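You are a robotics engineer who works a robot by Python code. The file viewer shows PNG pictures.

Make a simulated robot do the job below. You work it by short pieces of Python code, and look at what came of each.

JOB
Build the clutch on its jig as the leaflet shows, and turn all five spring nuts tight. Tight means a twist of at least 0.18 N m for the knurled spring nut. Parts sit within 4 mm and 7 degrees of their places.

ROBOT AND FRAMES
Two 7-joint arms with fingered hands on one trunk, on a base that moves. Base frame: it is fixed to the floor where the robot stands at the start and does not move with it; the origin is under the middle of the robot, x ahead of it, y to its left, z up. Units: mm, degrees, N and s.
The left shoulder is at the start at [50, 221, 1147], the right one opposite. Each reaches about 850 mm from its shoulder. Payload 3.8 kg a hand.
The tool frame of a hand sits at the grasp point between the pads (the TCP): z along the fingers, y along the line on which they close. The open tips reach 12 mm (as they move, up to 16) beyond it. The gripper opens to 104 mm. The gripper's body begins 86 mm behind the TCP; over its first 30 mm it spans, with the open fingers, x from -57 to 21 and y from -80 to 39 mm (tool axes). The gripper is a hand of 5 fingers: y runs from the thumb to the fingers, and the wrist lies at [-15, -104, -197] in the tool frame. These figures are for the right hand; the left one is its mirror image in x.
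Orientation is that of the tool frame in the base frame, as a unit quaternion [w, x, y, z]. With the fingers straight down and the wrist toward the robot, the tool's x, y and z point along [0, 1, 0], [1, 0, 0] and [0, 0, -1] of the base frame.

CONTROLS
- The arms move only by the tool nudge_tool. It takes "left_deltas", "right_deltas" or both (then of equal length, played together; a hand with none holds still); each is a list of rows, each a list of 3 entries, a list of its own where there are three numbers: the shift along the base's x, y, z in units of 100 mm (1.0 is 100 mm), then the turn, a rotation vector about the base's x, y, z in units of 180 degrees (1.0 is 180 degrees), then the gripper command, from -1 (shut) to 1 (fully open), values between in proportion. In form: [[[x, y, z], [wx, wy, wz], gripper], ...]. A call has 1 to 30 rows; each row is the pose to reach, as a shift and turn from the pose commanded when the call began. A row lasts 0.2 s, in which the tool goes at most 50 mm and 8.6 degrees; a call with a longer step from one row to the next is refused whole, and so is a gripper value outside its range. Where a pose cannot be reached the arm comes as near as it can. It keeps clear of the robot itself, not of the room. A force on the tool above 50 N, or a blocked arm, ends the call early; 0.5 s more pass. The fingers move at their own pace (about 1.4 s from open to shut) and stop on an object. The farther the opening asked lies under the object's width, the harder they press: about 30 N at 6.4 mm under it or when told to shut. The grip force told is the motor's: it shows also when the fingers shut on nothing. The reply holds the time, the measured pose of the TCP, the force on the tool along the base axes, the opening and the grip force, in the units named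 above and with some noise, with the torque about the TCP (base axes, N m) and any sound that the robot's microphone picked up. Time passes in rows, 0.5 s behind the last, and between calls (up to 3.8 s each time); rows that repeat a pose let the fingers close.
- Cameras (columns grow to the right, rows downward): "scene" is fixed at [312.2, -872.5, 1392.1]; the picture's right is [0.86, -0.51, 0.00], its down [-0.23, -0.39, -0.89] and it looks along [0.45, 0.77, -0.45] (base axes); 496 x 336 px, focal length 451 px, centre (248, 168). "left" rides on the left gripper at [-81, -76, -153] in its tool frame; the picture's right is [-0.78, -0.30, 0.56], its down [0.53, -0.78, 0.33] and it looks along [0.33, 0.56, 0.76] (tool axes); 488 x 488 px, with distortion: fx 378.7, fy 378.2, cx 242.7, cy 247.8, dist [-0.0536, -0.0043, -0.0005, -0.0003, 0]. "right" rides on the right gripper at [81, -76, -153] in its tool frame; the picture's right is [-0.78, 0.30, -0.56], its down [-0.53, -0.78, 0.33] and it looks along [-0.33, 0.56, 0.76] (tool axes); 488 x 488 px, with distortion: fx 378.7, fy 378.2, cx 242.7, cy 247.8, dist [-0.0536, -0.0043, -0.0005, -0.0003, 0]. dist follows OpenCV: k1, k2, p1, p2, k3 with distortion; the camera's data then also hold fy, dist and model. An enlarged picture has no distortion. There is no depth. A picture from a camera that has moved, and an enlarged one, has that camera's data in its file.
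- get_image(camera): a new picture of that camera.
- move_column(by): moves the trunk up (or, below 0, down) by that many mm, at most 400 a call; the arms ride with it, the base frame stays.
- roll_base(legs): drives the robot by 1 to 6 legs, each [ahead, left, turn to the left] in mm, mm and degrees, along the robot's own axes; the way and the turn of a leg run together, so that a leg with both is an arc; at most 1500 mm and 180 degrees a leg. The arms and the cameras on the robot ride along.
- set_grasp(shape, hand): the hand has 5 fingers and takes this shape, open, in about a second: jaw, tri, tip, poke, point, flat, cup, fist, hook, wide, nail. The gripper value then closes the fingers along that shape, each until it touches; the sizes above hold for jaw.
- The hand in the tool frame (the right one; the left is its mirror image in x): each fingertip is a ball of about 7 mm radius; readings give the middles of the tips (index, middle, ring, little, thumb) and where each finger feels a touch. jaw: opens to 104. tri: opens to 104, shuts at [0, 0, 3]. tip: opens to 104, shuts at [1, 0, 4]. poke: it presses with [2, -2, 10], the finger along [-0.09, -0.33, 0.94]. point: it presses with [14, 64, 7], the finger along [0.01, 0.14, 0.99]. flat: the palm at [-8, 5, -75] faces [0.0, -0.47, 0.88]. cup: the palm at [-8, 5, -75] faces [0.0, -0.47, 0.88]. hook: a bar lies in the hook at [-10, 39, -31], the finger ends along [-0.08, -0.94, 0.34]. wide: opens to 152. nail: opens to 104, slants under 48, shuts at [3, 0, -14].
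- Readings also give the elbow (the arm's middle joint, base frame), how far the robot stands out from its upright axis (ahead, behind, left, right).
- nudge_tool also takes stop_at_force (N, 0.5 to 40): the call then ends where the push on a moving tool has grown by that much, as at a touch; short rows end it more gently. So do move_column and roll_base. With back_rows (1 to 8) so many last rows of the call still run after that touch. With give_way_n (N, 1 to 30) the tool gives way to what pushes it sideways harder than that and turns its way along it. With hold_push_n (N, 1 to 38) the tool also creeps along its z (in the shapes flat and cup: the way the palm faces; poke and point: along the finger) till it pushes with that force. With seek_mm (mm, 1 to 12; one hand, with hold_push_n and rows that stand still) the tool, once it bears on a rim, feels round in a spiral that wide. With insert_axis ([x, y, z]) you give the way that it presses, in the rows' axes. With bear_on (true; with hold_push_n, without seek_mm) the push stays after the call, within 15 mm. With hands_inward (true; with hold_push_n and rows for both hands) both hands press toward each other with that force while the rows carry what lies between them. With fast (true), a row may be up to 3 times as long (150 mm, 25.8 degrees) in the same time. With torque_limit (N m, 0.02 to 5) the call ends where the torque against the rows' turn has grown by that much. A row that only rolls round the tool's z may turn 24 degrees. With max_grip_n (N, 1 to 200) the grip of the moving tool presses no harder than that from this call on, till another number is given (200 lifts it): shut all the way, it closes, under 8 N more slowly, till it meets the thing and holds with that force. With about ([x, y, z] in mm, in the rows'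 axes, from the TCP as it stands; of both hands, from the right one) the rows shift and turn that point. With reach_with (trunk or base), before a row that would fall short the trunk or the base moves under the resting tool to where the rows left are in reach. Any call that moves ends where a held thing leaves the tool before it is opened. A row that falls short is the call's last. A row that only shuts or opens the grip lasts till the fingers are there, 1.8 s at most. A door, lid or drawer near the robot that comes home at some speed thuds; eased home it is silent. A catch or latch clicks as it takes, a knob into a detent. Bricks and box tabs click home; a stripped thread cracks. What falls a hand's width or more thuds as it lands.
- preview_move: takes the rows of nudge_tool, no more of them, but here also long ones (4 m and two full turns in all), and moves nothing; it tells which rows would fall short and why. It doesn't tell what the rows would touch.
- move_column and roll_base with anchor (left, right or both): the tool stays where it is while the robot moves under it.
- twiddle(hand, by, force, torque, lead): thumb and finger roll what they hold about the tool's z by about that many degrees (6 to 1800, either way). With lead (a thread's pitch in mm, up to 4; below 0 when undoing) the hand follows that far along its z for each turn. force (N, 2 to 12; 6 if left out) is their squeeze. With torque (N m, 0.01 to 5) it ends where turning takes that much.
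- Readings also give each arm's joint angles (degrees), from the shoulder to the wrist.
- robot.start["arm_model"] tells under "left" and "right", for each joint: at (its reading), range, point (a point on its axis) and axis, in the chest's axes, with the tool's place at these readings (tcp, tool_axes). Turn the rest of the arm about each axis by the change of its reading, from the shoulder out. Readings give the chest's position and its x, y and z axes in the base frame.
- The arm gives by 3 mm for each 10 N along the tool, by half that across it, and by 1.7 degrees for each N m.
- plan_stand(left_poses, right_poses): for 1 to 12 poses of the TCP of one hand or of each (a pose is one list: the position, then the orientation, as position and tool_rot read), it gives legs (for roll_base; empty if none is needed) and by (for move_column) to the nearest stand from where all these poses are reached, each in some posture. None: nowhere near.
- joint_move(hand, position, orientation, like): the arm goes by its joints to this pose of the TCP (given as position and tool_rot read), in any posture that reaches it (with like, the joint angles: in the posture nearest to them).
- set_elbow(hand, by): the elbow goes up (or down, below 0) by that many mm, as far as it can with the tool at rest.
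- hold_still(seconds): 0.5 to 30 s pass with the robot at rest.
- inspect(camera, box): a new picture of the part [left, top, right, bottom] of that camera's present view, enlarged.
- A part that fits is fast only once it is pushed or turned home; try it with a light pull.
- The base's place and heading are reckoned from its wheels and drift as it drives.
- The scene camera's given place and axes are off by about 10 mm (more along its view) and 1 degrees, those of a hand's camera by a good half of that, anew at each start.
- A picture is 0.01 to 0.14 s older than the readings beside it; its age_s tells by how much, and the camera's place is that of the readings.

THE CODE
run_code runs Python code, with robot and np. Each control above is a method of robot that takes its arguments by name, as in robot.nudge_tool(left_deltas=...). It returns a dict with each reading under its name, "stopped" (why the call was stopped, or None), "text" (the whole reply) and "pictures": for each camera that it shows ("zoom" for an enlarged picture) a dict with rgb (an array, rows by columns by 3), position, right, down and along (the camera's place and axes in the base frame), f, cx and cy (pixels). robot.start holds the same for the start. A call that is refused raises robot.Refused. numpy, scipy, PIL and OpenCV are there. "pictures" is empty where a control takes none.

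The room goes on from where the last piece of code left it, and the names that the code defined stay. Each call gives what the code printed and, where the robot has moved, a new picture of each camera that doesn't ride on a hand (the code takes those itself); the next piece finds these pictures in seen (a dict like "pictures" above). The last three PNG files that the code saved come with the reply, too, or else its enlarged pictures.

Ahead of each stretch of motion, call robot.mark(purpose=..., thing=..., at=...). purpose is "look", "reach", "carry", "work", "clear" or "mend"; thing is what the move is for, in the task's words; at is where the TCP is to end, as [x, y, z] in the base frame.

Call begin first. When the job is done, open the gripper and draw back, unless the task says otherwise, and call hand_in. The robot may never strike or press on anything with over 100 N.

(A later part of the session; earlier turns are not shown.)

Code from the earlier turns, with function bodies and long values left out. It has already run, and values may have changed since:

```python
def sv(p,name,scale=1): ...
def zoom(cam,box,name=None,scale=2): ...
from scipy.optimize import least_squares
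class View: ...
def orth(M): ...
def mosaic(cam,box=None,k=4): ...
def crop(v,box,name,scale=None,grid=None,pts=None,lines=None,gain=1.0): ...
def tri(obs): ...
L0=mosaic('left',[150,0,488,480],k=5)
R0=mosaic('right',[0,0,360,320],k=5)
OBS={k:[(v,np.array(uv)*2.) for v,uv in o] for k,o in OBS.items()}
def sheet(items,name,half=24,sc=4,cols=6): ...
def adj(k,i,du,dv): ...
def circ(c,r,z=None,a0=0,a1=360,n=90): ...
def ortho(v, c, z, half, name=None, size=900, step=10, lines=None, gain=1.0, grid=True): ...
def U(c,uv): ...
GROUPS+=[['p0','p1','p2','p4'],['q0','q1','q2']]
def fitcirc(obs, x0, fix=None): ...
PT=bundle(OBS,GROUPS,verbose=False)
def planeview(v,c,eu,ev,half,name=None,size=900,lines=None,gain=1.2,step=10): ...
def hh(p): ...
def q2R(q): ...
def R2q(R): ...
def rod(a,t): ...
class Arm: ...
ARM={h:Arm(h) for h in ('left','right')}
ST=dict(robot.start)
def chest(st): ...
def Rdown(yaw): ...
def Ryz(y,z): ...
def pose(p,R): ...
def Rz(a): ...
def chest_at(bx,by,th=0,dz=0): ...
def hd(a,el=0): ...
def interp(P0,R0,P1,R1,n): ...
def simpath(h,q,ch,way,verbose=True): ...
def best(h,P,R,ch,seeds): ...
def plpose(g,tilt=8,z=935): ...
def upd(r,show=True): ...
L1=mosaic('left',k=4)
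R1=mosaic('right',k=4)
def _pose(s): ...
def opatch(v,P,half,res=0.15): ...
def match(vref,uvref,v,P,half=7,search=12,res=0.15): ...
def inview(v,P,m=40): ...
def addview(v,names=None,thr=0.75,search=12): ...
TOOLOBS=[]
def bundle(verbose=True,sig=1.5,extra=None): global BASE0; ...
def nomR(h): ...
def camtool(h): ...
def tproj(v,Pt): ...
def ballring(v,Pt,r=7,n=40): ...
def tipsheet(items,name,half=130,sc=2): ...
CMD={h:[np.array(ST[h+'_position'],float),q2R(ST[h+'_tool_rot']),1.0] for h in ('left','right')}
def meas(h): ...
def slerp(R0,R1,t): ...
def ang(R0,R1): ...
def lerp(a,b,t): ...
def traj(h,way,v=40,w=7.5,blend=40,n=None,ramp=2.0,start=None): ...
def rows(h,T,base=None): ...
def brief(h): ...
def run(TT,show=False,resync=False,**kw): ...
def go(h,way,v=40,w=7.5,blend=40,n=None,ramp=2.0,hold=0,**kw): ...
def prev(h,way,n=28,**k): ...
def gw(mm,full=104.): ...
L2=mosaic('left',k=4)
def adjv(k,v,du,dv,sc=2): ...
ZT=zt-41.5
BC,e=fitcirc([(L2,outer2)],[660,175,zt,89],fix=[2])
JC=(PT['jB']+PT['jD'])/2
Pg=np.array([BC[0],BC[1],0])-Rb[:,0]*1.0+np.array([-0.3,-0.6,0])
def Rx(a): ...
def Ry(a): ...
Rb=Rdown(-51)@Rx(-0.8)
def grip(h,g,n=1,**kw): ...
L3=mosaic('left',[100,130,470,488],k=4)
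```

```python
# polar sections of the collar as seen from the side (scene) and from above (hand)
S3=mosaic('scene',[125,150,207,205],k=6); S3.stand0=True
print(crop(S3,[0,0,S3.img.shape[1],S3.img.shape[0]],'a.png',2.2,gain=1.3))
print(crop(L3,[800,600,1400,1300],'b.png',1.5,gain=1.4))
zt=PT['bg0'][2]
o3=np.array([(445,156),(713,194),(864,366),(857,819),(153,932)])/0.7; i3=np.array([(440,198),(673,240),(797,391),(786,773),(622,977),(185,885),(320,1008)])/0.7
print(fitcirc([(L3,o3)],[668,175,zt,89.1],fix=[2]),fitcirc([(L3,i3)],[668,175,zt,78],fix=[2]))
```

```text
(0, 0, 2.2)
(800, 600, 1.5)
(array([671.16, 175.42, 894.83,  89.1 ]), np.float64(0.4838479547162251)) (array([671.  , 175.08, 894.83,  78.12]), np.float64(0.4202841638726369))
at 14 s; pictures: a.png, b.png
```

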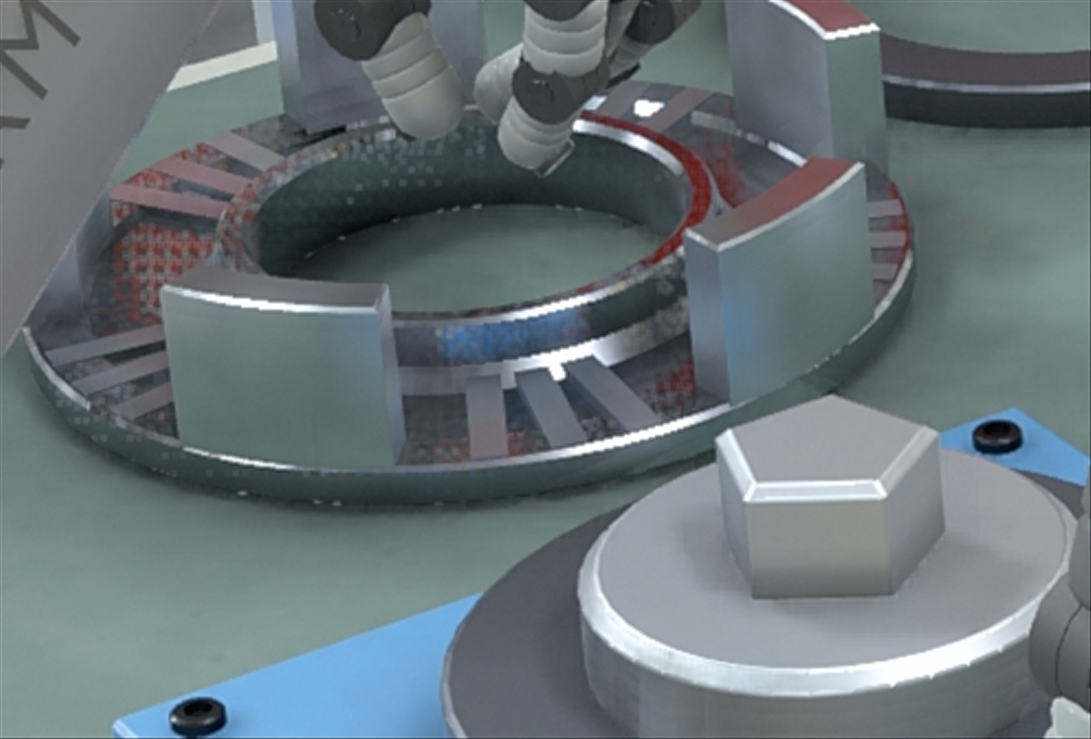

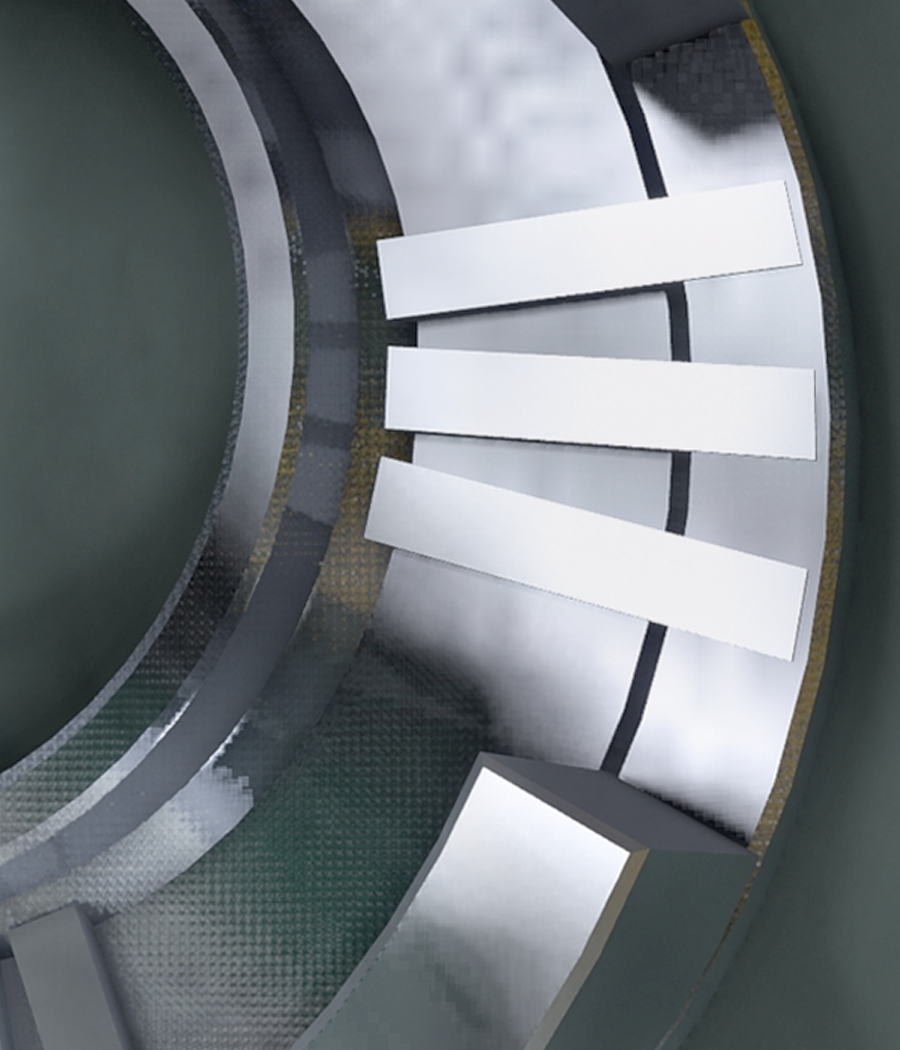

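```python
BC[:2]=[671.05,175.25]
cs3=(0,0,2.2); cl3=(800,600,1.5)
def prof(nm,a,b): print(nm,fitcirc([(L3,U(cl3,a)),(S3,U(cs3,b))],[BC[0],BC[1],865,50],fix=[0,1]))
prof('top outer edge',[(294,330),(250,560),(140,765),(245,100)],[(450,313),(560,297)])
prof('wall top',[(308,340),(265,570),(150,780),(255,95)],[(450,322),(560,307)])
prof('wall foot',[(358,350),(322,560),(200,770),(300,90)],[(450,366),(560,352),(640,325)])
prof('slope foot',[(416,330),(385,580),(253,805),(350,90)],[(440,394),(610,367),(680,338)])
prof('rim top',[(827,360),(800,700),(770,100)],[(500,459),(640,432)])
prof('rim foot',[(858,380)],[(480,501),(250,496),(650,470)])
prof('bore foot',[],[(480,204),(340,238),(620,217)]) if False else None
print(fitcirc([(S3,U(cs3,[(480,204),(340,238),(620,217)]))],[BC[0],BC[1],853,43.3],fix=[0,1,3]))
for a,b in [((467,378),(378,240)),((467,378),(388,347))]: pass
```

```text
top outer edge (array([671.05, 175.25, 873.63,  49.76]), np.float64(1.3287865335918454))
wall top (array([671.05, 175.25, 871.92,  50.46]), np.float64(1.4996247262451732))
wall foot (array([671.05, 175.25, 862.79,  51.56]), np.float64(0.5005464461512261))
slope foot (array([671.05, 175.25, 858.52,  55.4 ]), np.float64(0.4745681738813019))
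rim top (array([671.05, 175.25, 860.88,  88.59]), np.float64(0.23003944671687293))
rim foot (array([671.05, 175.25, 852.65,  89.55]), np.float64(0.7636098820256336))
(array([671.05, 175.25, 852.98,  43.3 ]), np.float64(1.0367523939622387))
at 14 s; pictures: none, as the robot has not moved
```

```python
robot.mark(purpose='mend',thing='clutch basket',at=[670,174,871])
Pg=np.array([BC[0],BC[1],0])-Rb[:,0]*1.0
grip('left',gw(112,152),n=2); print(ST['left_fingertips'])
if ST['left_width']>106:
    go('left',[(Pg+[0,0,870.3],None,None)],v=8,hold=2); print(ST['left_fingertips'])
    grip('left',-1,n=6); print(ST['left_fingertips'])
```

```text
> left_mean force: [-0.01, -0.08, -0.01]
  > right_mean force: [0.02, 0.14, -0.11]
  > left joints allow a turn about the tool's z of: [160.0, -170.0]
left t=16.1 P [667.2 174.7 898.7] cmd [668.58 174.13 900.  ] dang 0.2 F [0.1, 0.4, -0.2] M [-0.01, 0.0, -0.03] w 113.9 gf 0.0 q [43, 59, -31, 107, 80, -68, -20]
[[-5.8, 61.9, 0.2], [11.1, 62.9, 2.0], [27.7, 62.7, -0.9], [42.5, 61.2, -22.1], [0.4, -63.1, -0.4]]
  > left_mean force: [0.46, 0.25, 0.4]
  > right_mean force: [-0.2, -0.1, 0.16]
  > left joints allow a turn about the tool's z of: [160.0, -170.0]
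left t=17.8 P [670.5 174.3 871.1] cmd [670.27 174.62 870.3 ] dang 0.2 F [0.0, -0.7, 0.3] M [0.03, 0.0, 0.02] w 113.9 gf 0.0 q [41, 58, -32, 106, 78, -65, -22]
[[-5.8, 61.9, 0.2], [11.1, 62.9, 2.0], [27.7, 62.7, -0.9], [42.5, 61.2, -22.1], [0.4, -64.2, -1.7]]
  > left_mean force: [-0.73, 0.6, 2.04]
  > left_touch: [[-6.9, 51.6, 1.0], [10.1, 50.7, 3.6], [25.6, 44.9, 1.3], -, [0.3, -48.3, 0.7]]
  > right_mean force: [-0.22, 0.08, -0.19]
  > left joints allow a turn about the tool's z of: [160.0, -170.0]
left t=20.0 P [667.8 175.5 872.1] cmd [670.27 174.62 870.3 ] dang 0.4 F [-2.9, 1.5, 2.9] M [0.15, 0.07, -0.01] w 96.8 gf 29.8 q [41, 58, -32, 106, 78, -66, -22]
[[-7.0, 56.6, 3.8], [11.2, 54.2, 3.8], [27.8, 50.9, 0.0], [42.8, 50.2, -15.7], [-0.2, -55.1, 3.1]]
at 20 s; pictures: scene
```

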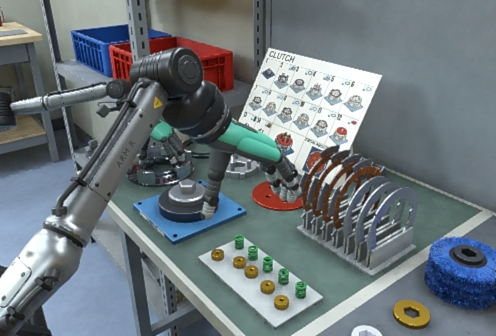

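```python
robot.mark(purpose='carry',thing='clutch basket',at=[653,-50,903])
go('left',[(Pg+[0,0,890],None,None)],v=7,hold=3); print(ST['left_fingertips'])
L3=mosaic('left',[100,130,470,488],k=4)
print(crop(L3,[0,0,L3.img.shape[1],L3.img.shape[0]],'a.png',0.7,gain=1.3))
zoom('scene',[120,125,220,200],'b.png')
```

```text
> left joints allow a turn about the tool's z of: [160.0, -100.0]
  > stopped in row 6 (left hand): the held thing left the tool; the commanded pose is now the measured one
STOPPED: stopped in row 6 (left hand): the held thing left the tool; the commanded pose is now the measured one
left t=21.5 P [666.6 175.  886.9] cmd [666.6 175.  886.9] dang 0.0 F [0.5, 0.3, -0.2] M [-0.02, 0.03, 0.01] w 18.1 gf 0.0 q [42, 58, -32, 107, 79, -67, -21]
[[-6.5, 11.0, 3.7], [11.3, 28.1, 4.7], [27.0, 39.1, 0.4], [43.0, 51.9, -15.9], [0.3, -12.4, 3.4]]
(0, 0, 0.7)
at 22 s; pictures: scene, a.png, b.png
```

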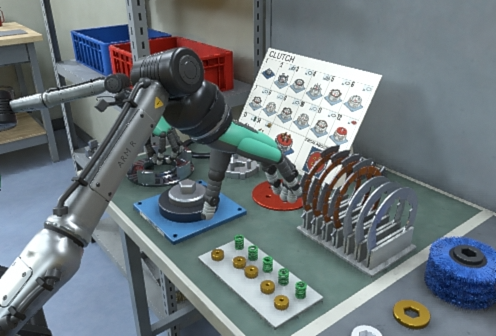

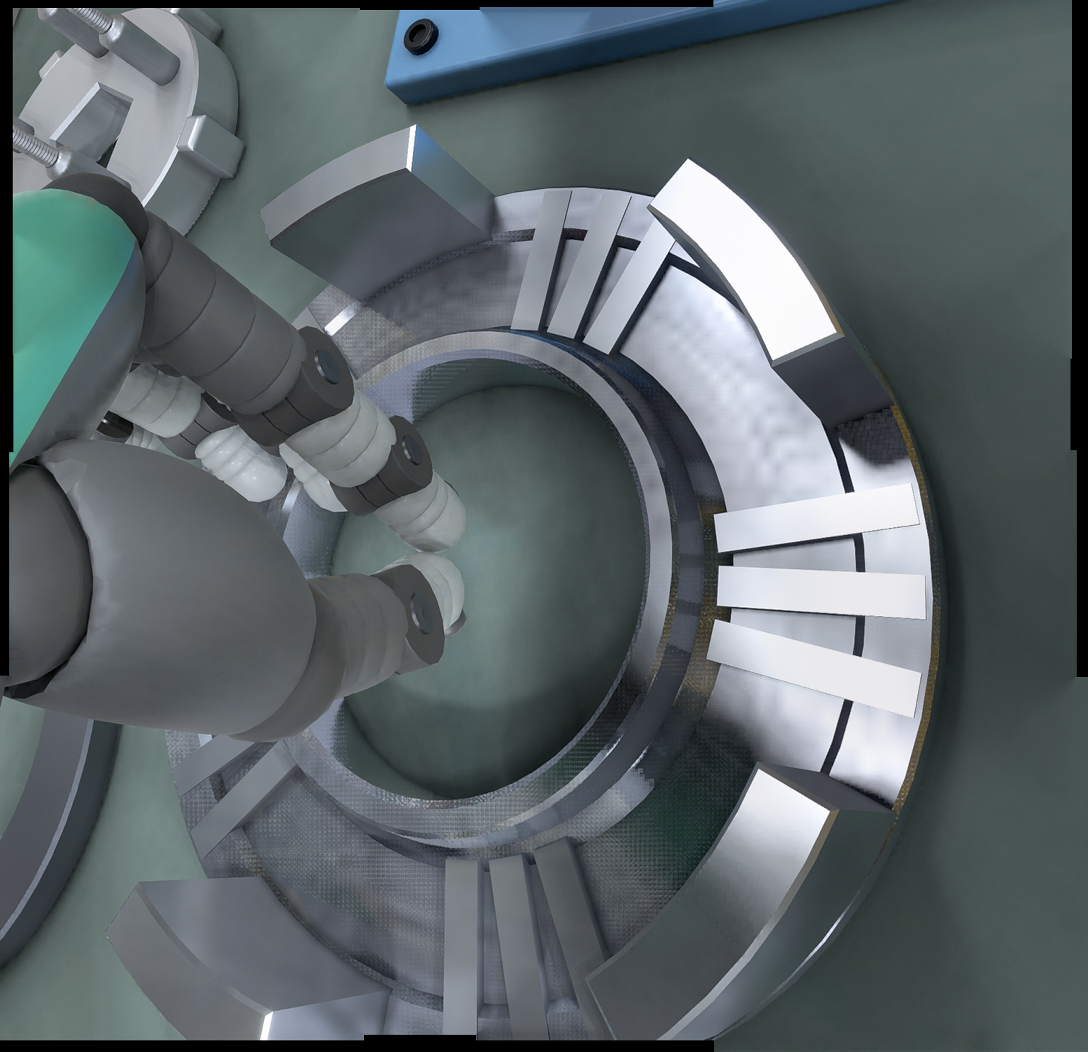

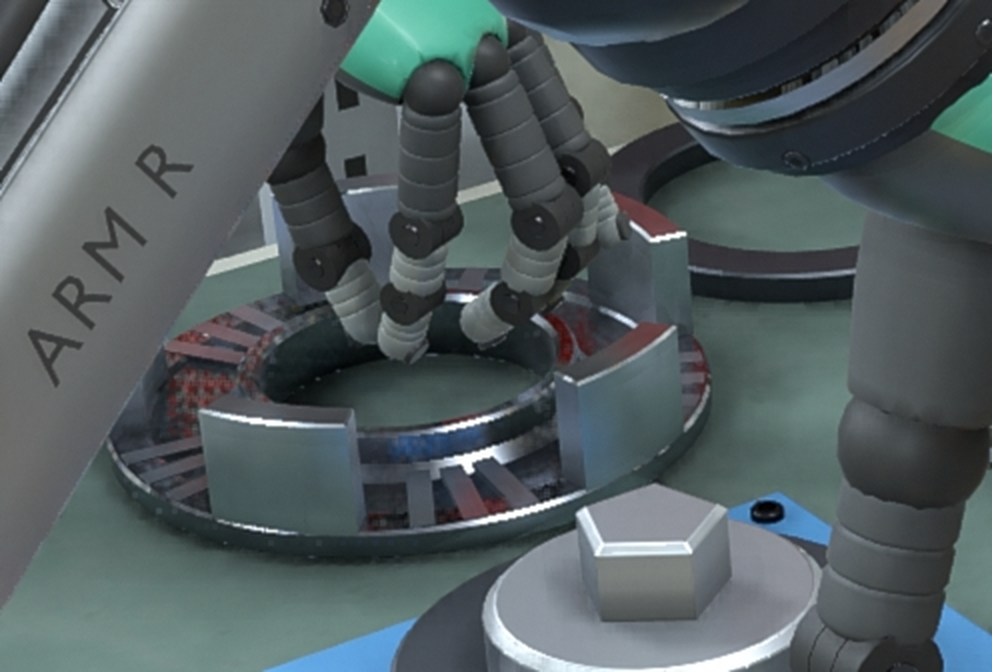

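```python
zt=PT['bg0'][2]
o3=np.array([(415,125),(689,158),(845,334),(838,812),(106,931),(261,213)])/0.7; i3=np.array([(410,168),(647,206),(774,366),(759,763),(585,984),(137,881),(272,1012),(273,243)])/0.7
a,_=fitcirc([(L3,o3)],[668,175,zt,89.1],fix=[2]); b,_=fitcirc([(L3,i3)],[668,175,zt,78],fix=[2]); print(a,b)
BC[:2]=(a[:2]+b[:2])/2
P=L3.onz(o3,zt); aa=np.degrees(np.arctan2(P[:,1]-BC[1],P[:,0]-BC[0])); print((aa+np.array([1,-1,1,-1,1,-1])*14.4)%72)
BA=np.mean((aa+np.array([1,-1,1,-1,1,-1])*14.4)%72); print(BA)
C0=np.array([BC[0],BC[1],0.])
aL=BA+144-2.5; aR=BA+288+2.5
PL=C0+hd(aL)*83.6+[0,0,882]; RL=Rdown(aL-180)
PR=C0+hd(aR)*83.6+[0,0,881]; RR=Rdown(aR-180)@Ry(-18)
print(PL,PR,RR@np.array([-15,-104,-197.]))
JA=61.0-72
def carry(P,R,c,dyaw): return c+Rz(dyaw)@(P-C0),Rz(dyaw)@R
Cj=np.array([JC[0],JC[1],33.]); dy=JA-BA
up=np.array([0,0,1.])
ch=chest(ST)
for h,P,R in (('left',PL,RL),('right',PR,RR)):
    Pj,Rj=carry(P,R,Cj,dy)
    simpath(h,np.array(ST[h+'_joint angles']),ch,[('pre',P+up*70,R),('g',P,R),('up',P+up*90,R),('over',Pj+up*57,Rj),('jig',Pj,Rj)])
    prev(h,[(P+up*90,R,None),(P,R,None),(P+up*90,R,None),(Pj+up*57,Rj,None),(Pj,Rj,None)],n=30)
```

```text
[669.58 175.92 894.83  88.41] [669.9  175.7  894.83  77.56]
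[9.15 9.12 9.34 8.94 8.85 8.94]
9.059073247884582
[596.94 216.9  882.  ] [710.98 103.09 881.  ] [  10.76 -113.46  191.99]
  pre      err 0.0 marg 16 step 11 [ 28.  89. -19. 128.  83. -55.  11.] [ 239.  463. 1141.]
  g        err 0.0 marg 16 step 4 [ 22.  86. -25. 127.  73. -47.  12.] [ 241.  462. 1121.]
  up       err 0.0 marg 16 step 4 [ 30.  88. -17. 128.  85. -58.  11.] [ 240.  463. 1140.]
  over     err 0.0 marg 14 step 12 [ 59.  44. -44. 125.  65. -82.  15.] [ 397.  358. 1021.]
  jig      err 0.0 marg 19 step 4 [ 53.  46. -48. 124.  60. -75.  13.] [ 377.  367. 1006.]
every row is in reach
left fingertips at the last pose, as now bent (base frame): [[597.0, 6.0, 910.0], [622.0, 4.0, 911.0], [641.0, 6.0, 915.0], [664.0, 4.0, 930.0], [594.0, 19.0, 912.0]]
  pre      err 96.5 marg 0 step 11 [-66. 147.  69. 101. 134. -27. -82.] [ 463. -406. 1206.]
  g        err 116.3 marg 0 step 7 [-66. 147.  62. 104. 131. -18. -82.] [ 463. -408. 1203.]
  up       err 109.2 marg 0 step 15 [-66. 147.  71. 100. 133. -29. -80.] [ 463. -406. 1208.]
  over     err 70.4 marg 0 step 5 [-56. 132.  61. 104. 130. -43. -69.] [ 409. -471. 1225.]
  jig      err 0.0 marg 6 step 4 [-60. 133.  57. 104. 130. -37. -73.] [ 419. -466. 1211.]
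every row is in reach
right fingertips at the last pose, as now bent (base frame): [[652.0, -77.0, 910.0], [668.0, -73.0, 914.0], [683.0, -70.0, 923.0], [692.0, -71.0, 946.0], [677.0, -191.0, 913.0]]
at 22 s; pictures: scene
```

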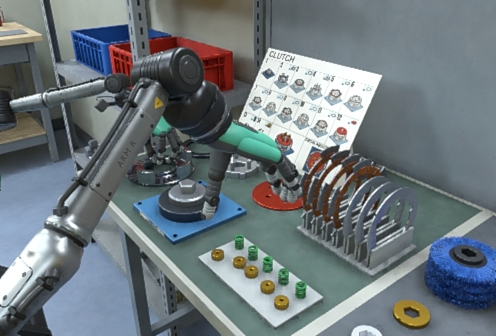

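```python
print(best('right',PR,RR,ch,[[70,10,-40,60,70,-50,-70],[60,30,-30,70,80,-50,-80]]))
robot.mark(purpose='reach',thing='clutch basket',at=[float(x) for x in PL])
TR=traj('right',[(PR+[-10,-60,130],RR,gw(34)),(PR+up*42,None,None)],blend=60); n=len(TR)
TL=traj('left',[(CMD['left'][0]+up*38,None,gw(34,152)),(PL+up*50,RL,None),(PL+up*42,None,None)],v=20,w=5,blend=20)
print(n,len(TL))
run({'left':TL,'right':TR})
print(ST['left_fingertips'],ST['right_fingertips'],ST['right_elbow'])
def baskl(c,a,z0,col=(255,255,0)):
    out=[]
    for k in range(5):
        a0=a+72*k-14.4; o=circ(c,89,z0+41.5,a0,a0+28.8,8); i=circ(c,78,z0+41.5,a0+28.8,a0,8); out.append((np.vstack([o,i,o[:1]]),col))
    return out+[(circ(c,43.3,z0+20),(255,0,255))]
L4=mosaic('left',[120,130,470,488],k=3); R4=mosaic('right',[60,100,420,488],k=3)
for v,nm in ((L4,'a.png'),(R4,'b.png')): crop(v,[0,0,v.img.shape[1],v.img.shape[0]],nm,0.8,gain=1.2,lines=baskl(BC,BA,ZT))
```

```text
(np.float64(20.02754734956981), array([ 73.17,  -2.97, -57.06,  54.02,  81.24, -73.99, -81.39]))
21 9
  > right hand out of reach, approached as far as the arm can: row 16 (row 16: joint 1, 2 at its end (1 is at the shoulder); short by 30.0 mm and 7.0 degrees)
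  > left joints allow a turn about the tool's z of: [190.0, -80.0]
  > right joints allow a turn about the tool's z of: [30.0, 0.0]
left t=26.4 P [597.6 216.9 923.6] cmd [596.94 216.9  924.  ] dang 0.2 F [-0.6, 0.0, 0.0] M [0.02, -0.04, 0.01] w 29.9 gf 0.1 q [26, 93, -19, 130, 84, -50, 12]
right t=26.4 P [ 684.6  -29.1 1020.6] cmd [710.98 103.09 923.  ] dang 18.8 F [0.2, 0.2, -0.4] M [0.0, 0.02, 0.01] w 40.0 gf 0.1 q [-59, 147, 76, 92, 130, -50, -58]
[[-5.6, 23.9, 3.6], [11.6, 23.2, 4.2], [27.3, 25.5, 0.6], [42.6, 27.1, -11.5], [0.2, -25.2, 2.1]] [[6.0, 27.1, 4.1], [-11.4, 28.2, 3.7], [-26.9, 28.4, -0.1], [-42.9, 30.5, -11.1], [0.5, -28.6, 3.1]] [462.4, -408.1, 1211.9]
at 26 s; pictures: scene, a.png, b.png
```

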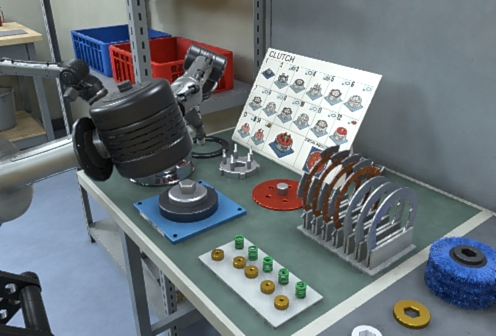

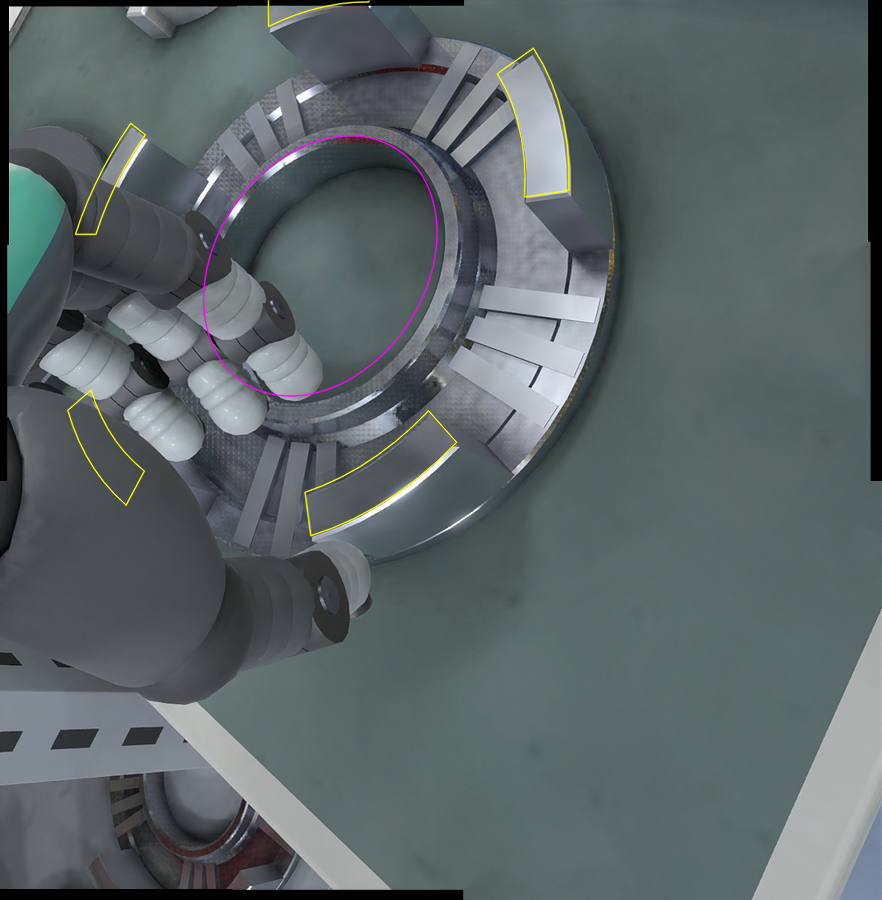

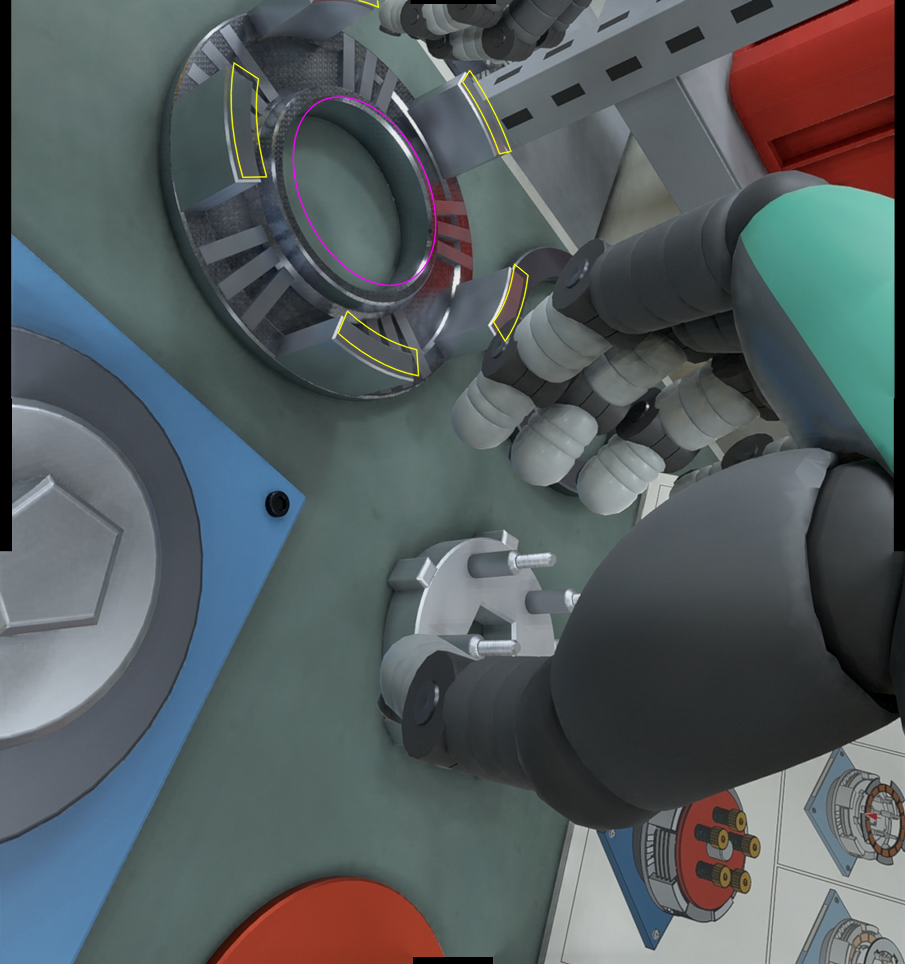

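```python
ch=chest(ST); q0=np.array(ST['right_joint angles']); A=ARM['right']
for tgt in (PR+up*42,PR+[-10,-60,130]):
    m,q1=best('right',tgt,RR,ch,[[70,10,-40,60,70,-50,-70],[60,30,-30,70,80,-50,-80]]); print(m,q1)
    for t in np.linspace(0,1,9):
        p,R,pts,_=A.fk(q0+(q1-q0)*t,ch); print(round(t,2),p.round(),R[:,2].round(2),'elbow',pts[3].round(),'wrist',pts[5].round())
r=robot.preview_move(right_deltas=[[[0,0,0],[0,0,0],0]]); print(r['text'])
```

```text
21.311828845461687 [ 79.25  -1.69 -55.93  59.29  83.01 -78.19 -74.96]
0.0 [ 684.  -29. 1022.] [ 0.26  0.1  -0.96] elbow [ 463. -407. 1213.] wrist [ 667. -149. 1210.]
0.12 [ 769. -270. 1073.] [ 0.41 -0.16 -0.9 ] elbow [ 384. -485. 1239.] wrist [ 680. -342. 1265.]
0.25 [ 746. -488. 1085.] [ 0.38 -0.29 -0.88] elbow [ 302. -540. 1210.] wrist [ 625. -525. 1269.]
0.38 [ 686. -610. 1010.] [ 0.29 -0.23 -0.93] elbow [ 249. -564. 1136.] wrist [ 562. -647. 1192.]
0.5 [ 668. -599.  887.] [ 0.23 -0.03 -0.97] elbow [ 248. -552. 1043.] wrist [ 554. -673. 1065.]
0.62 [ 706. -468.  798.] [ 0.17  0.2  -0.97] elbow [ 299. -506.  968.] wrist [ 617. -592.  961.]
0.75 [ 754. -266.  791.] [ 0.11  0.33 -0.94] elbow [ 381. -431.  941.] wrist [ 710. -427.  940.]
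0.88 [759. -60. 850.] [ 0.1   0.3  -0.95] elbow [ 457. -338.  969.] wrist [ 761. -217. 1008.]
1.0 [711. 103. 923.] [ 0.27  0.15 -0.95] elbow [ 496. -238. 1040.] wrist [ 722.  -11. 1115.]
28.13532788454441 [ 84.41   7.61 -51.63  70.91  89.01 -86.86 -68.36]
0.0 [ 684.  -29. 1022.] [ 0.26  0.1  -0.96] elbow [ 463. -407. 1213.] wrist [ 667. -149. 1210.]
0.12 [ 759. -251. 1077.] [ 0.4  -0.15 -0.9 ] elbow [ 386. -481. 1244.] wrist [ 675. -325. 1271.]
0.25 [ 739. -449. 1101.] [ 0.38 -0.27 -0.89] elbow [ 305. -535. 1222.] wrist [ 625. -493. 1288.]
0.38 [ 688. -564. 1052.] [ 0.31 -0.21 -0.93] elbow [ 253. -562. 1155.] wrist [ 568. -612. 1235.]
0.5 [ 673. -566.  960.] [ 0.27 -0.01 -0.96] elbow [ 250. -558. 1068.] wrist [ 560. -648. 1135.]
0.62 [ 706. -462.  893.] [ 0.22  0.21 -0.95] elbow [ 299. -523.  997.] wrist [ 616. -592. 1051.]
0.75 [ 748. -292.  893.] [ 0.16  0.34 -0.93] elbow [ 379. -461.  970.] wrist [ 701. -455. 1038.]
0.88 [ 750. -108.  947.] [ 0.14  0.31 -0.94] elbow [ 458. -379.  997.] wrist [ 749. -268. 1104.]
1.0 [ 701.   43. 1011.] [ 0.27  0.15 -0.95] elbow [ 504. -287. 1066.] wrist [ 712.  -71. 1203.]
every row is in reach
right fingertips at the last pose, as now bent (base frame): [[672.0, -5.0, 1016.0], [688.0, -1.0, 1021.0], [702.0, 1.0, 1029.0], [714.0, 5.0, 1045.0], [688.0, -59.0, 1016.0]]
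at 26 s; pictures: scene
```

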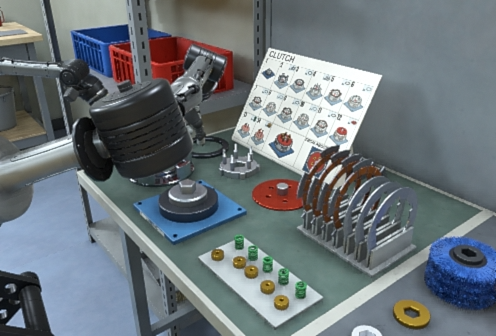

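```python
def jpath(h,qa,qb,ch,n=15):
    A=ARM[h]; P=np.array([A.fk(qa+(qb-qa)*t,ch)[0] for t in np.linspace(0,1,n)])
    a,b=P[0],P[-1]; d=(b-a)/np.linalg.norm(b-a); s=np.clip((P-a)@d,0,np.linalg.norm(b-a))
    return P,np.linalg.norm(P-a-s[:,None]*d,axis=1).max(),min(a[2],b[2])-P[:,2].min()
qpre=best('right',PR+up*60,RR,ch,[[79,-2,-56,59,83,-78,-75]])[1]
def cost(q):
    P1,d1,s1=jpath('right',q0,q,ch,9); P2,d2,s2=jpath('right',q,qpre,ch,9)
    P=np.vstack([P1,P2]); R=A.fk(q,ch)[1]
    L=np.linalg.norm(np.diff(P,axis=0),axis=1).sum()
    return np.r_[L/300,max(0,d1-130)/5,max(0,d2-130)/5,max(0,s1-15)/2,max(0,s2-15)/2,np.maximum(0,P[:,0]-715)/10,np.maximum(0,1000-P1[:,2])/5,max(0,1020-P2[0,2])/5,np.maximum(0,P[:,2]-1100)/30,ang(R,RR)/40,np.maximum(0,12-A.margin(q))/3,max(0,q[1]-72)/2]
s=least_squares(cost,np.array([30,65,-5,115,110,-75,-40.]),diff_step=1e-3); qm=s.x; print(qm,s.cost)
Pm,Rm,pts,_=A.fk(qm,ch); print(Pm,Rm,pts[3],pts[5])
for a,b in ((q0,qm),(qm,qpre)):
    P,d,sk=jpath('right',a,b,ch,9); print(P.round(),d,sk)
simpath('right',qm,ch,[('pre',PR+up*60,RR)])
```

```text
[  5.36  69.98  14.49 132.11 126.17 -59.53 -82.26] 4.3913853307403015
[ 547.69 -201.92 1020.  ] [[-0.84 -0.31  0.45]
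 [-0.07  0.88  0.46]
 [-0.54  0.36 -0.76]] [ 239.77 -548.87 1030.39] [ 502.85 -384.54 1141.09]
[[ 684.  -29. 1022.]
 [ 696. -113. 1029.]
 [ 692. -187. 1035.]
 [ 676. -244. 1035.]
 [ 651. -280. 1029.]
 [ 625. -292. 1020.]
 [ 599. -281. 1011.]
 [ 574. -249. 1010.]
 [ 548. -202. 1020.]] 130.06427748140158 10.11420821313527
[[ 548. -202. 1020.]
 [ 597. -218. 1010.]
 [ 639. -211.  993.]
 [ 674. -178.  975.]
 [ 700. -124.  960.]
 [ 714.  -58.  951.]
 [ 716.    8.  945.]
 [ 713.   64.  941.]
 [ 711.  103.  941.]] 103.61212894828057 0.0
  pre      err 0.0 marg 14 step 25 [ 85.   0. -62.  59.  91. -76. -74.] [ 503. -247. 1063.]
at 26 s; pictures: none, as the robot has not moved
```

```python
def jmove(h,P,R,like):
    r=robot.joint_move(hand=h,position=[float(x) for x in P],orientation=R2q(R),like=[float(x) for x in like]); upd(r,False)
    for l in r['text'].split('\n'):
        if l.split(':')[0] not in robot.start: print('  >',l)
    CMD[h][0],CMD[h][1]=(np.array(P,float),R) if not r['stopped'] else meas(h)
    brief(h); return r
robot.mark(purpose='mend',thing='clutch basket',at=[float(x) for x in PR+up*70])
CMD['right']=[*meas('right'),gw(34)]
r=jmove('right',Pm,Rm,qm)
if not r['stopped'] and abs(ST['right_joint angles'][1]-qm[1])<15:
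    qpre=best('right',PR+up*70,RR,ch,[[79,-2,-56,59,83,-78,-75]])[1]
    r=jmove('right',PR+up*70,RR,qpre)
R4=mosaic('right',[60,100,420,488],k=3)
crop(R4,[0,0,R4.img.shape[1],R4.img.shape[0]],'b.png',0.8,gain=1.2,lines=baskl(BC,BA,ZT))
```

```text
right t=29.4 P [ 548.7 -202.  1020.1] cmd [ 547.69 -201.92 1020.  ] dang 0.3 F [0.2, -0.2, -0.1] M [-0.02, 0.04, 0.0] w 40.2 gf 0.0 q [1, 75, 16, 132, 130, -56, -86]
right t=32.5 P [711.3 102.2 949.6] cmd [710.98 103.09 951.  ] dang 0.2 F [-0.5, -0.6, 0.4] M [0.05, 0.05, 0.0] w 40.2 gf 0.1 q [82, -2, -55, 60, 84, -80, -73]
at 32 s; pictures: scene, b.png
```

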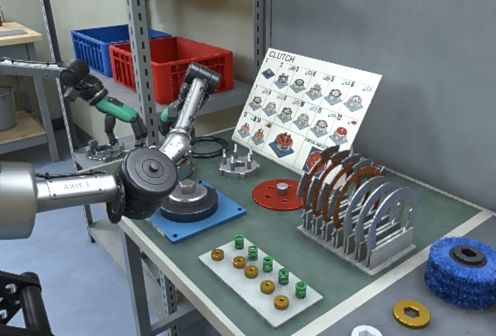

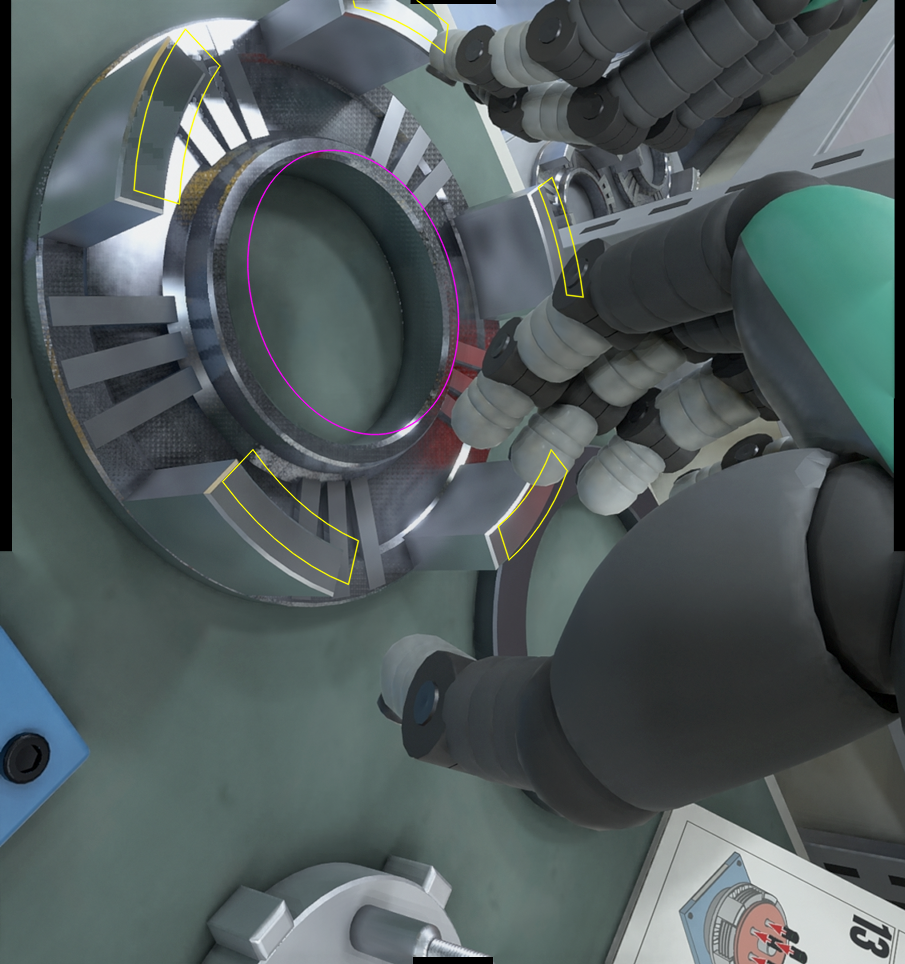

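```python
L4=mosaic('left',[120,130,470,488],k=3)
print(crop(L4,[250,0,850,750],'a.png',1.4,gain=1.2,lines=baskl(BC,BA,ZT)))
print(crop(R4,[0,0,760,1000],'b.png',1.2,gain=1.2))
print(L4.pos0,R4.pos0,ST['left_position'],ST['chest position'])
```

```text
(250, 0, 1.4)
(0, 0, 1.2)
[ 491.3  184.9 1076. ] [ 641.4  -26.3 1068.9] [597.5, 216.6, 923.5] [178.2, -51.1, 1129.5]
at 32 s; pictures: a.png, b.png
```

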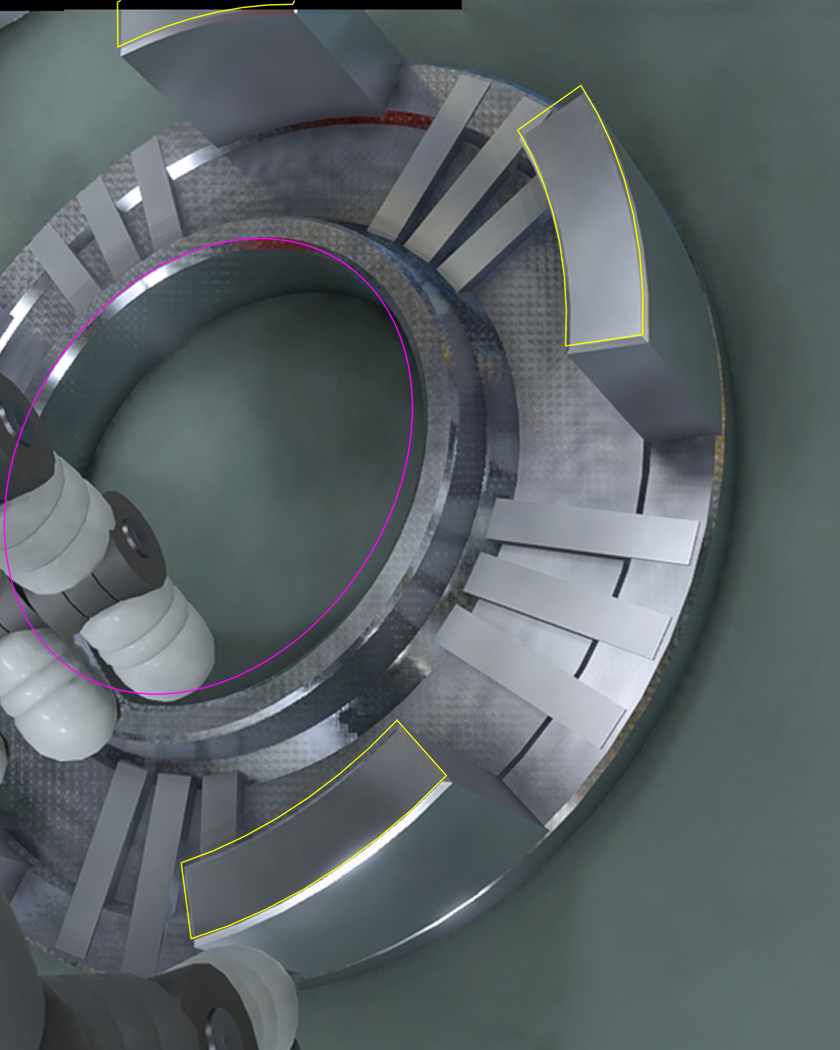

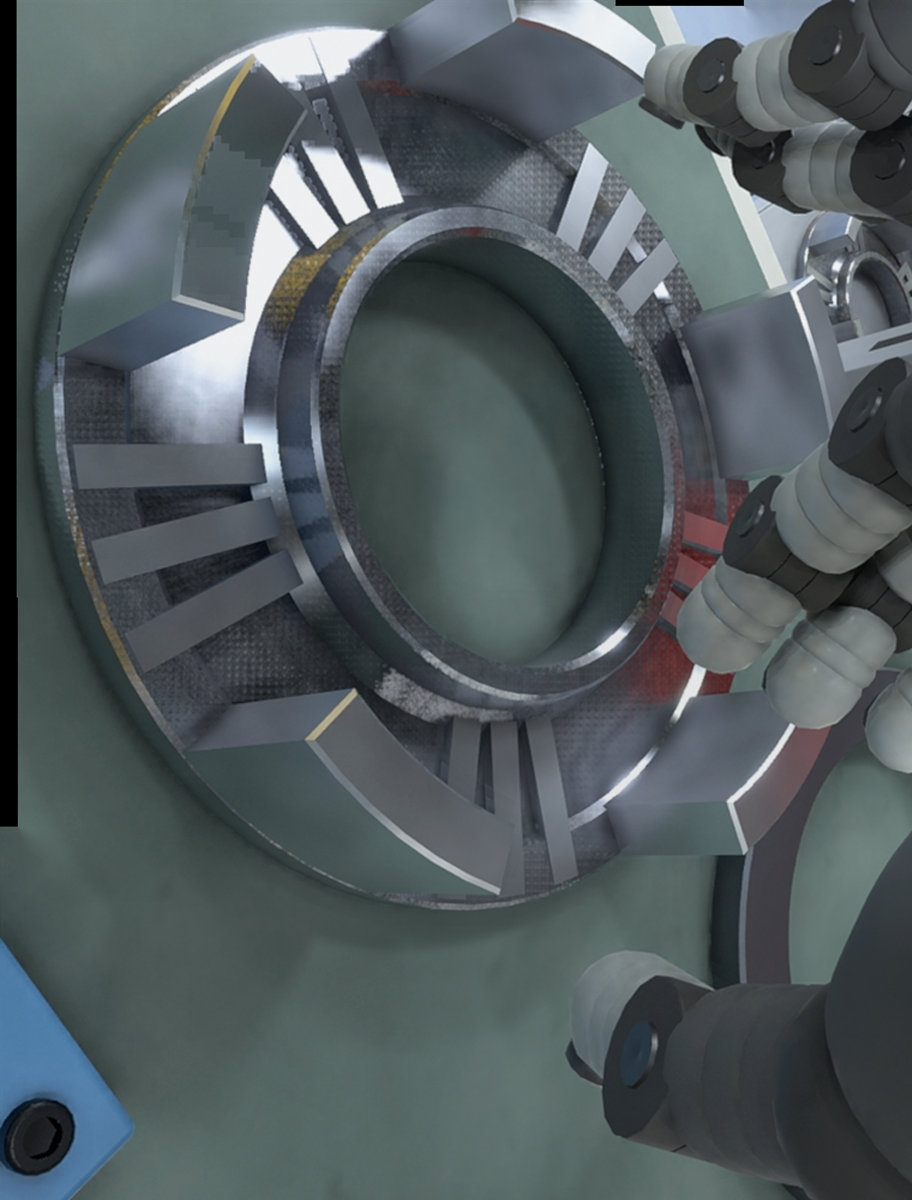

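```python
c4=(250,0,1.4); cr=(0,0,1.2)
for i,(a,b) in enumerate([((585,90),(176,299)),((521,134),(243,318)),((647,340),(252,57)),((568,349),(307,108)),((400,723),(514,22)),((122,51),(515,822)),((296,12),(355,691))]):
    OBS['bh%d'%i]=[(L4,U(c4,a)),(R4,U(cr,b))]
OBS['bh0'].append((L3,np.array((689,158))/0.7)); OBS['bh1'].append((L3,np.array((647,206))/0.7)); OBS['bh2'].append((L3,np.array((845,334))/0.7)); OBS['bh3'].append((L3,np.array((774,366))/0.7)); OBS['bh4'].append((L3,np.array((759,763))/0.7)); OBS['bh6'].append((L3,np.array((410,168))/0.7))
OBS['jA']+= [(R4,U(cr,(41,1136))),(L3,np.array((420,35))/0.7)]
GROUPS[-1]+=['bh%d'%i for i in range(7)]
bundle(verbose=False)
for k in ['jA','jB','jD','t1','rh1','st2','p0','bh0','bh2','bh4','bh5']: print(k,PT[k],np.array([np.linalg.norm(v.proj(PT[k])-uv) for v,uv in OBS[k]]))
for v in (L0,R0,L1,R1,L2,L3,L4,R4): print(v.cam,v.d)
print([ (tproj(v,Pt)-uv).round(0) for v,uv,Pt,s in TOOLOBS])
zt=PT['bh0'][2]; ZT=zt-41.5
def fitbask(pts): # [(P, radius, side)]
    def f(x): return np.concatenate([x[:2]+r*hd(x[2]+a)[:2]-P[:2] for P,r,a in pts])
    s=least_squares(f,[670,175,9.]); return s.x,np.abs(s.fun).max()
x,e=fitbask([(PT['bh0'],89,216+14.4),(PT['bh1'],78,216+14.4),(PT['bh2'],89,216-14.4),(PT['bh3'],78,216-14.4),(PT['bh4'],78,144+14.4),(PT['bh5'],78,288+14.4),(PT['bh6'],78,288-14.4)]); print(x,e,zt)
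```

```text
scene [ 10.37  -1.2  -14.25   0.49   0.03   0.84] +- [2.41 2.2  2.27 0.11 0.13 0.1 ]
left [  2.61  -2.33 -12.35   0.37   0.02  -0.19] +- [0.67 0.75 1.03 0.11 0.12 0.1 ]
right [-1.07  0.    7.22 -0.27 -0.57  0.02] +- [0.85 0.87 0.96 0.16 0.16 0.1 ]
base [ 3.41 -1.76  0.06] cost 57.12947750971013
jA [726.37  41.47 862.47] [0.67 0.79 0.57 0.35 0.06 0.54]
jB [ 746.4  -123.54  862.48] [0.82 0.59 1.94 0.35 1.07]
jD [561.36  21.58 862.52] [0.63 1.81 1.42]
t1 [ 594.81 -225.45  854.09] [1.4  0.98]
rh1 [870.32 -67.38 854.97] [0.09 0.09 0.74 0.83]
st2 [892.14  67.5  910.66] [0.33 0.5  0.62 0.77]
p0 [636.2  -59.49 921.15] [1.28 0.92]
bh0 [625.85  98.03 892.13] [1.48 0.41 1.44]
bh2 [594.31 129.07 892.07] [1.74 1.63 1.36]
bh4 [594.98 191.95 892.11] [0.69 0.8  0.67]
bh5 [722.64 116.21 892.17] [0.88 0.52]
left [-0.12  0.01  0.1   0.05 -0.01 -0.03]
right [ 0.11  0.01 -0.02  0.02 -0.    0.  ]
left [-0.06 -0.12  0.08 -0.03  0.02 -0.02]
right [-0.11 -0.01 -0.12 -0.01  0.05  0.01]
left [ 0.16  0.26 -0.57  0.03  0.03  0.12]
left [-0.2  -0.03 -0.05 -0.01  0.02 -0.02]
left [ 0.25 -0.33  0.17 -0.05 -0.04 -0.03]
right [-0.04  0.23  0.33  0.07  0.01  0.02]
[array([ 3., -2.]), array([-4., 10.]), array([-3., -2.]), array([-7., -8.]), array([-6.,  3.]), array([-7.,  3.])]
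[671.08 174.65   9.04] 0.39765192780339476 892.1342403282698
at 32 s; pictures: none, as the robot has not moved
```

```python
BC[:2]=[671.0,174.9]; BA=9.05; C0=np.array([BC[0],BC[1],0.])
PL=C0+hd(aL)*83.6+[0,0,880]; PR=C0+hd(aR)*83.6+[0,0,879]
robot.mark(purpose='reach',thing='clutch basket',at=[float(x) for x in PL])
TR=traj('right',[(PR+up*35,None,gw(30)),(PR,None,None)],v=15,blend=10); TL=traj('left',[(PL+up*35,None,None),(PL,None,None)],n=len(TR),blend=10)
run({'left':TL,'right':TR})
if abs(ST['left_force'][2])<3 and abs(ST['right_force'][2])<3:
    run({h:[(CMD[h][0],CMD[h][1],-1)]*4 for h in ('left','right')})
print(ST['left_fingertips'],ST['right_fingertips'])
L4b=mosaic('left',[120,130,470,488],k=3); R4b=mosaic('right',[60,100,420,488],k=3)
for v,nm in ((L4b,'a.png'),(R4b,'b.png')): crop(v,[0,0,v.img.shape[1],v.img.shape[0]],nm,0.8,gain=1.2,lines=baskl(BC,BA,ZT))
```

```text
> left joints allow a turn about the tool's z of: [190.0, -80.0]
  > right joints allow a turn about the tool's z of: [150.0, -30.0]
left t=35.1 P [598.2 214.8 879.5] cmd [598.2  215.99 880.  ] dang 0.2 F [-0.6, -0.2, 0.3] M [0.02, 0.02, 0.03] w 29.9 gf 0.0 q [22, 90, -22, 129, 77, -47, 13]
right t=35.1 P [711.4 101.6 877.9] cmd [712.24 102.18 879.  ] dang 0.2 F [0.2, -0.3, -0.2] M [0.02, -0.05, 0.0] w 29.8 gf 0.0 q [75, -1, -57, 59, 81, -75, -78]
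  > left_mean force: [-0.45, 0.88, 0.08]
  > left_touch: [[-6.9, 5.5, 5.7], [11.1, 5.5, 3.9], -, -, [-1.0, -7.1, 3.2]]
  > right_mean force: [0.7, 0.38, 0.54]
  > right_touch: [[10.7, 8.1, 3.8], [-11.8, 8.7, 4.6], -, -, [1.2, -4.4, 2.4]]
  > left joints allow a turn about the tool's z of: [190.0, -80.0]
  > right joints allow a turn about the tool's z of: [150.0, -30.0]
left t=37.0 P [598.6 215.2 879.4] cmd [598.2  215.99 880.  ] dang 0.2 F [-1.0, 3.8, 0.7] M [-0.01, -0.05, 0.04] w 3.4 gf 29.8 q [22, 90, -22, 129, 77, -46, 13]
right t=37.0 P [712.6 101.8 880.9] cmd [712.24 102.18 879.  ] dang 0.3 F [2.7, -0.4, 0.9] M [0.08, 0.07, -0.04] w 6.1 gf 30.2 q [75, -1, -57, 58, 81, -75, -78]
[[-7.7, 9.6, 4.9], [10.9, 9.8, 3.7], [26.7, 4.4, -0.3], [42.3, 5.9, -12.6], [-1.6, -10.1, 2.9]] [[10.7, 12.3, 3.5], [-11.1, 12.1, 4.6], [-27.6, 7.7, 0.5], [-42.8, 8.7, -11.4], [0.2, -8.3, 2.5]]
at 37 s; pictures: scene, a.png, b.png
```

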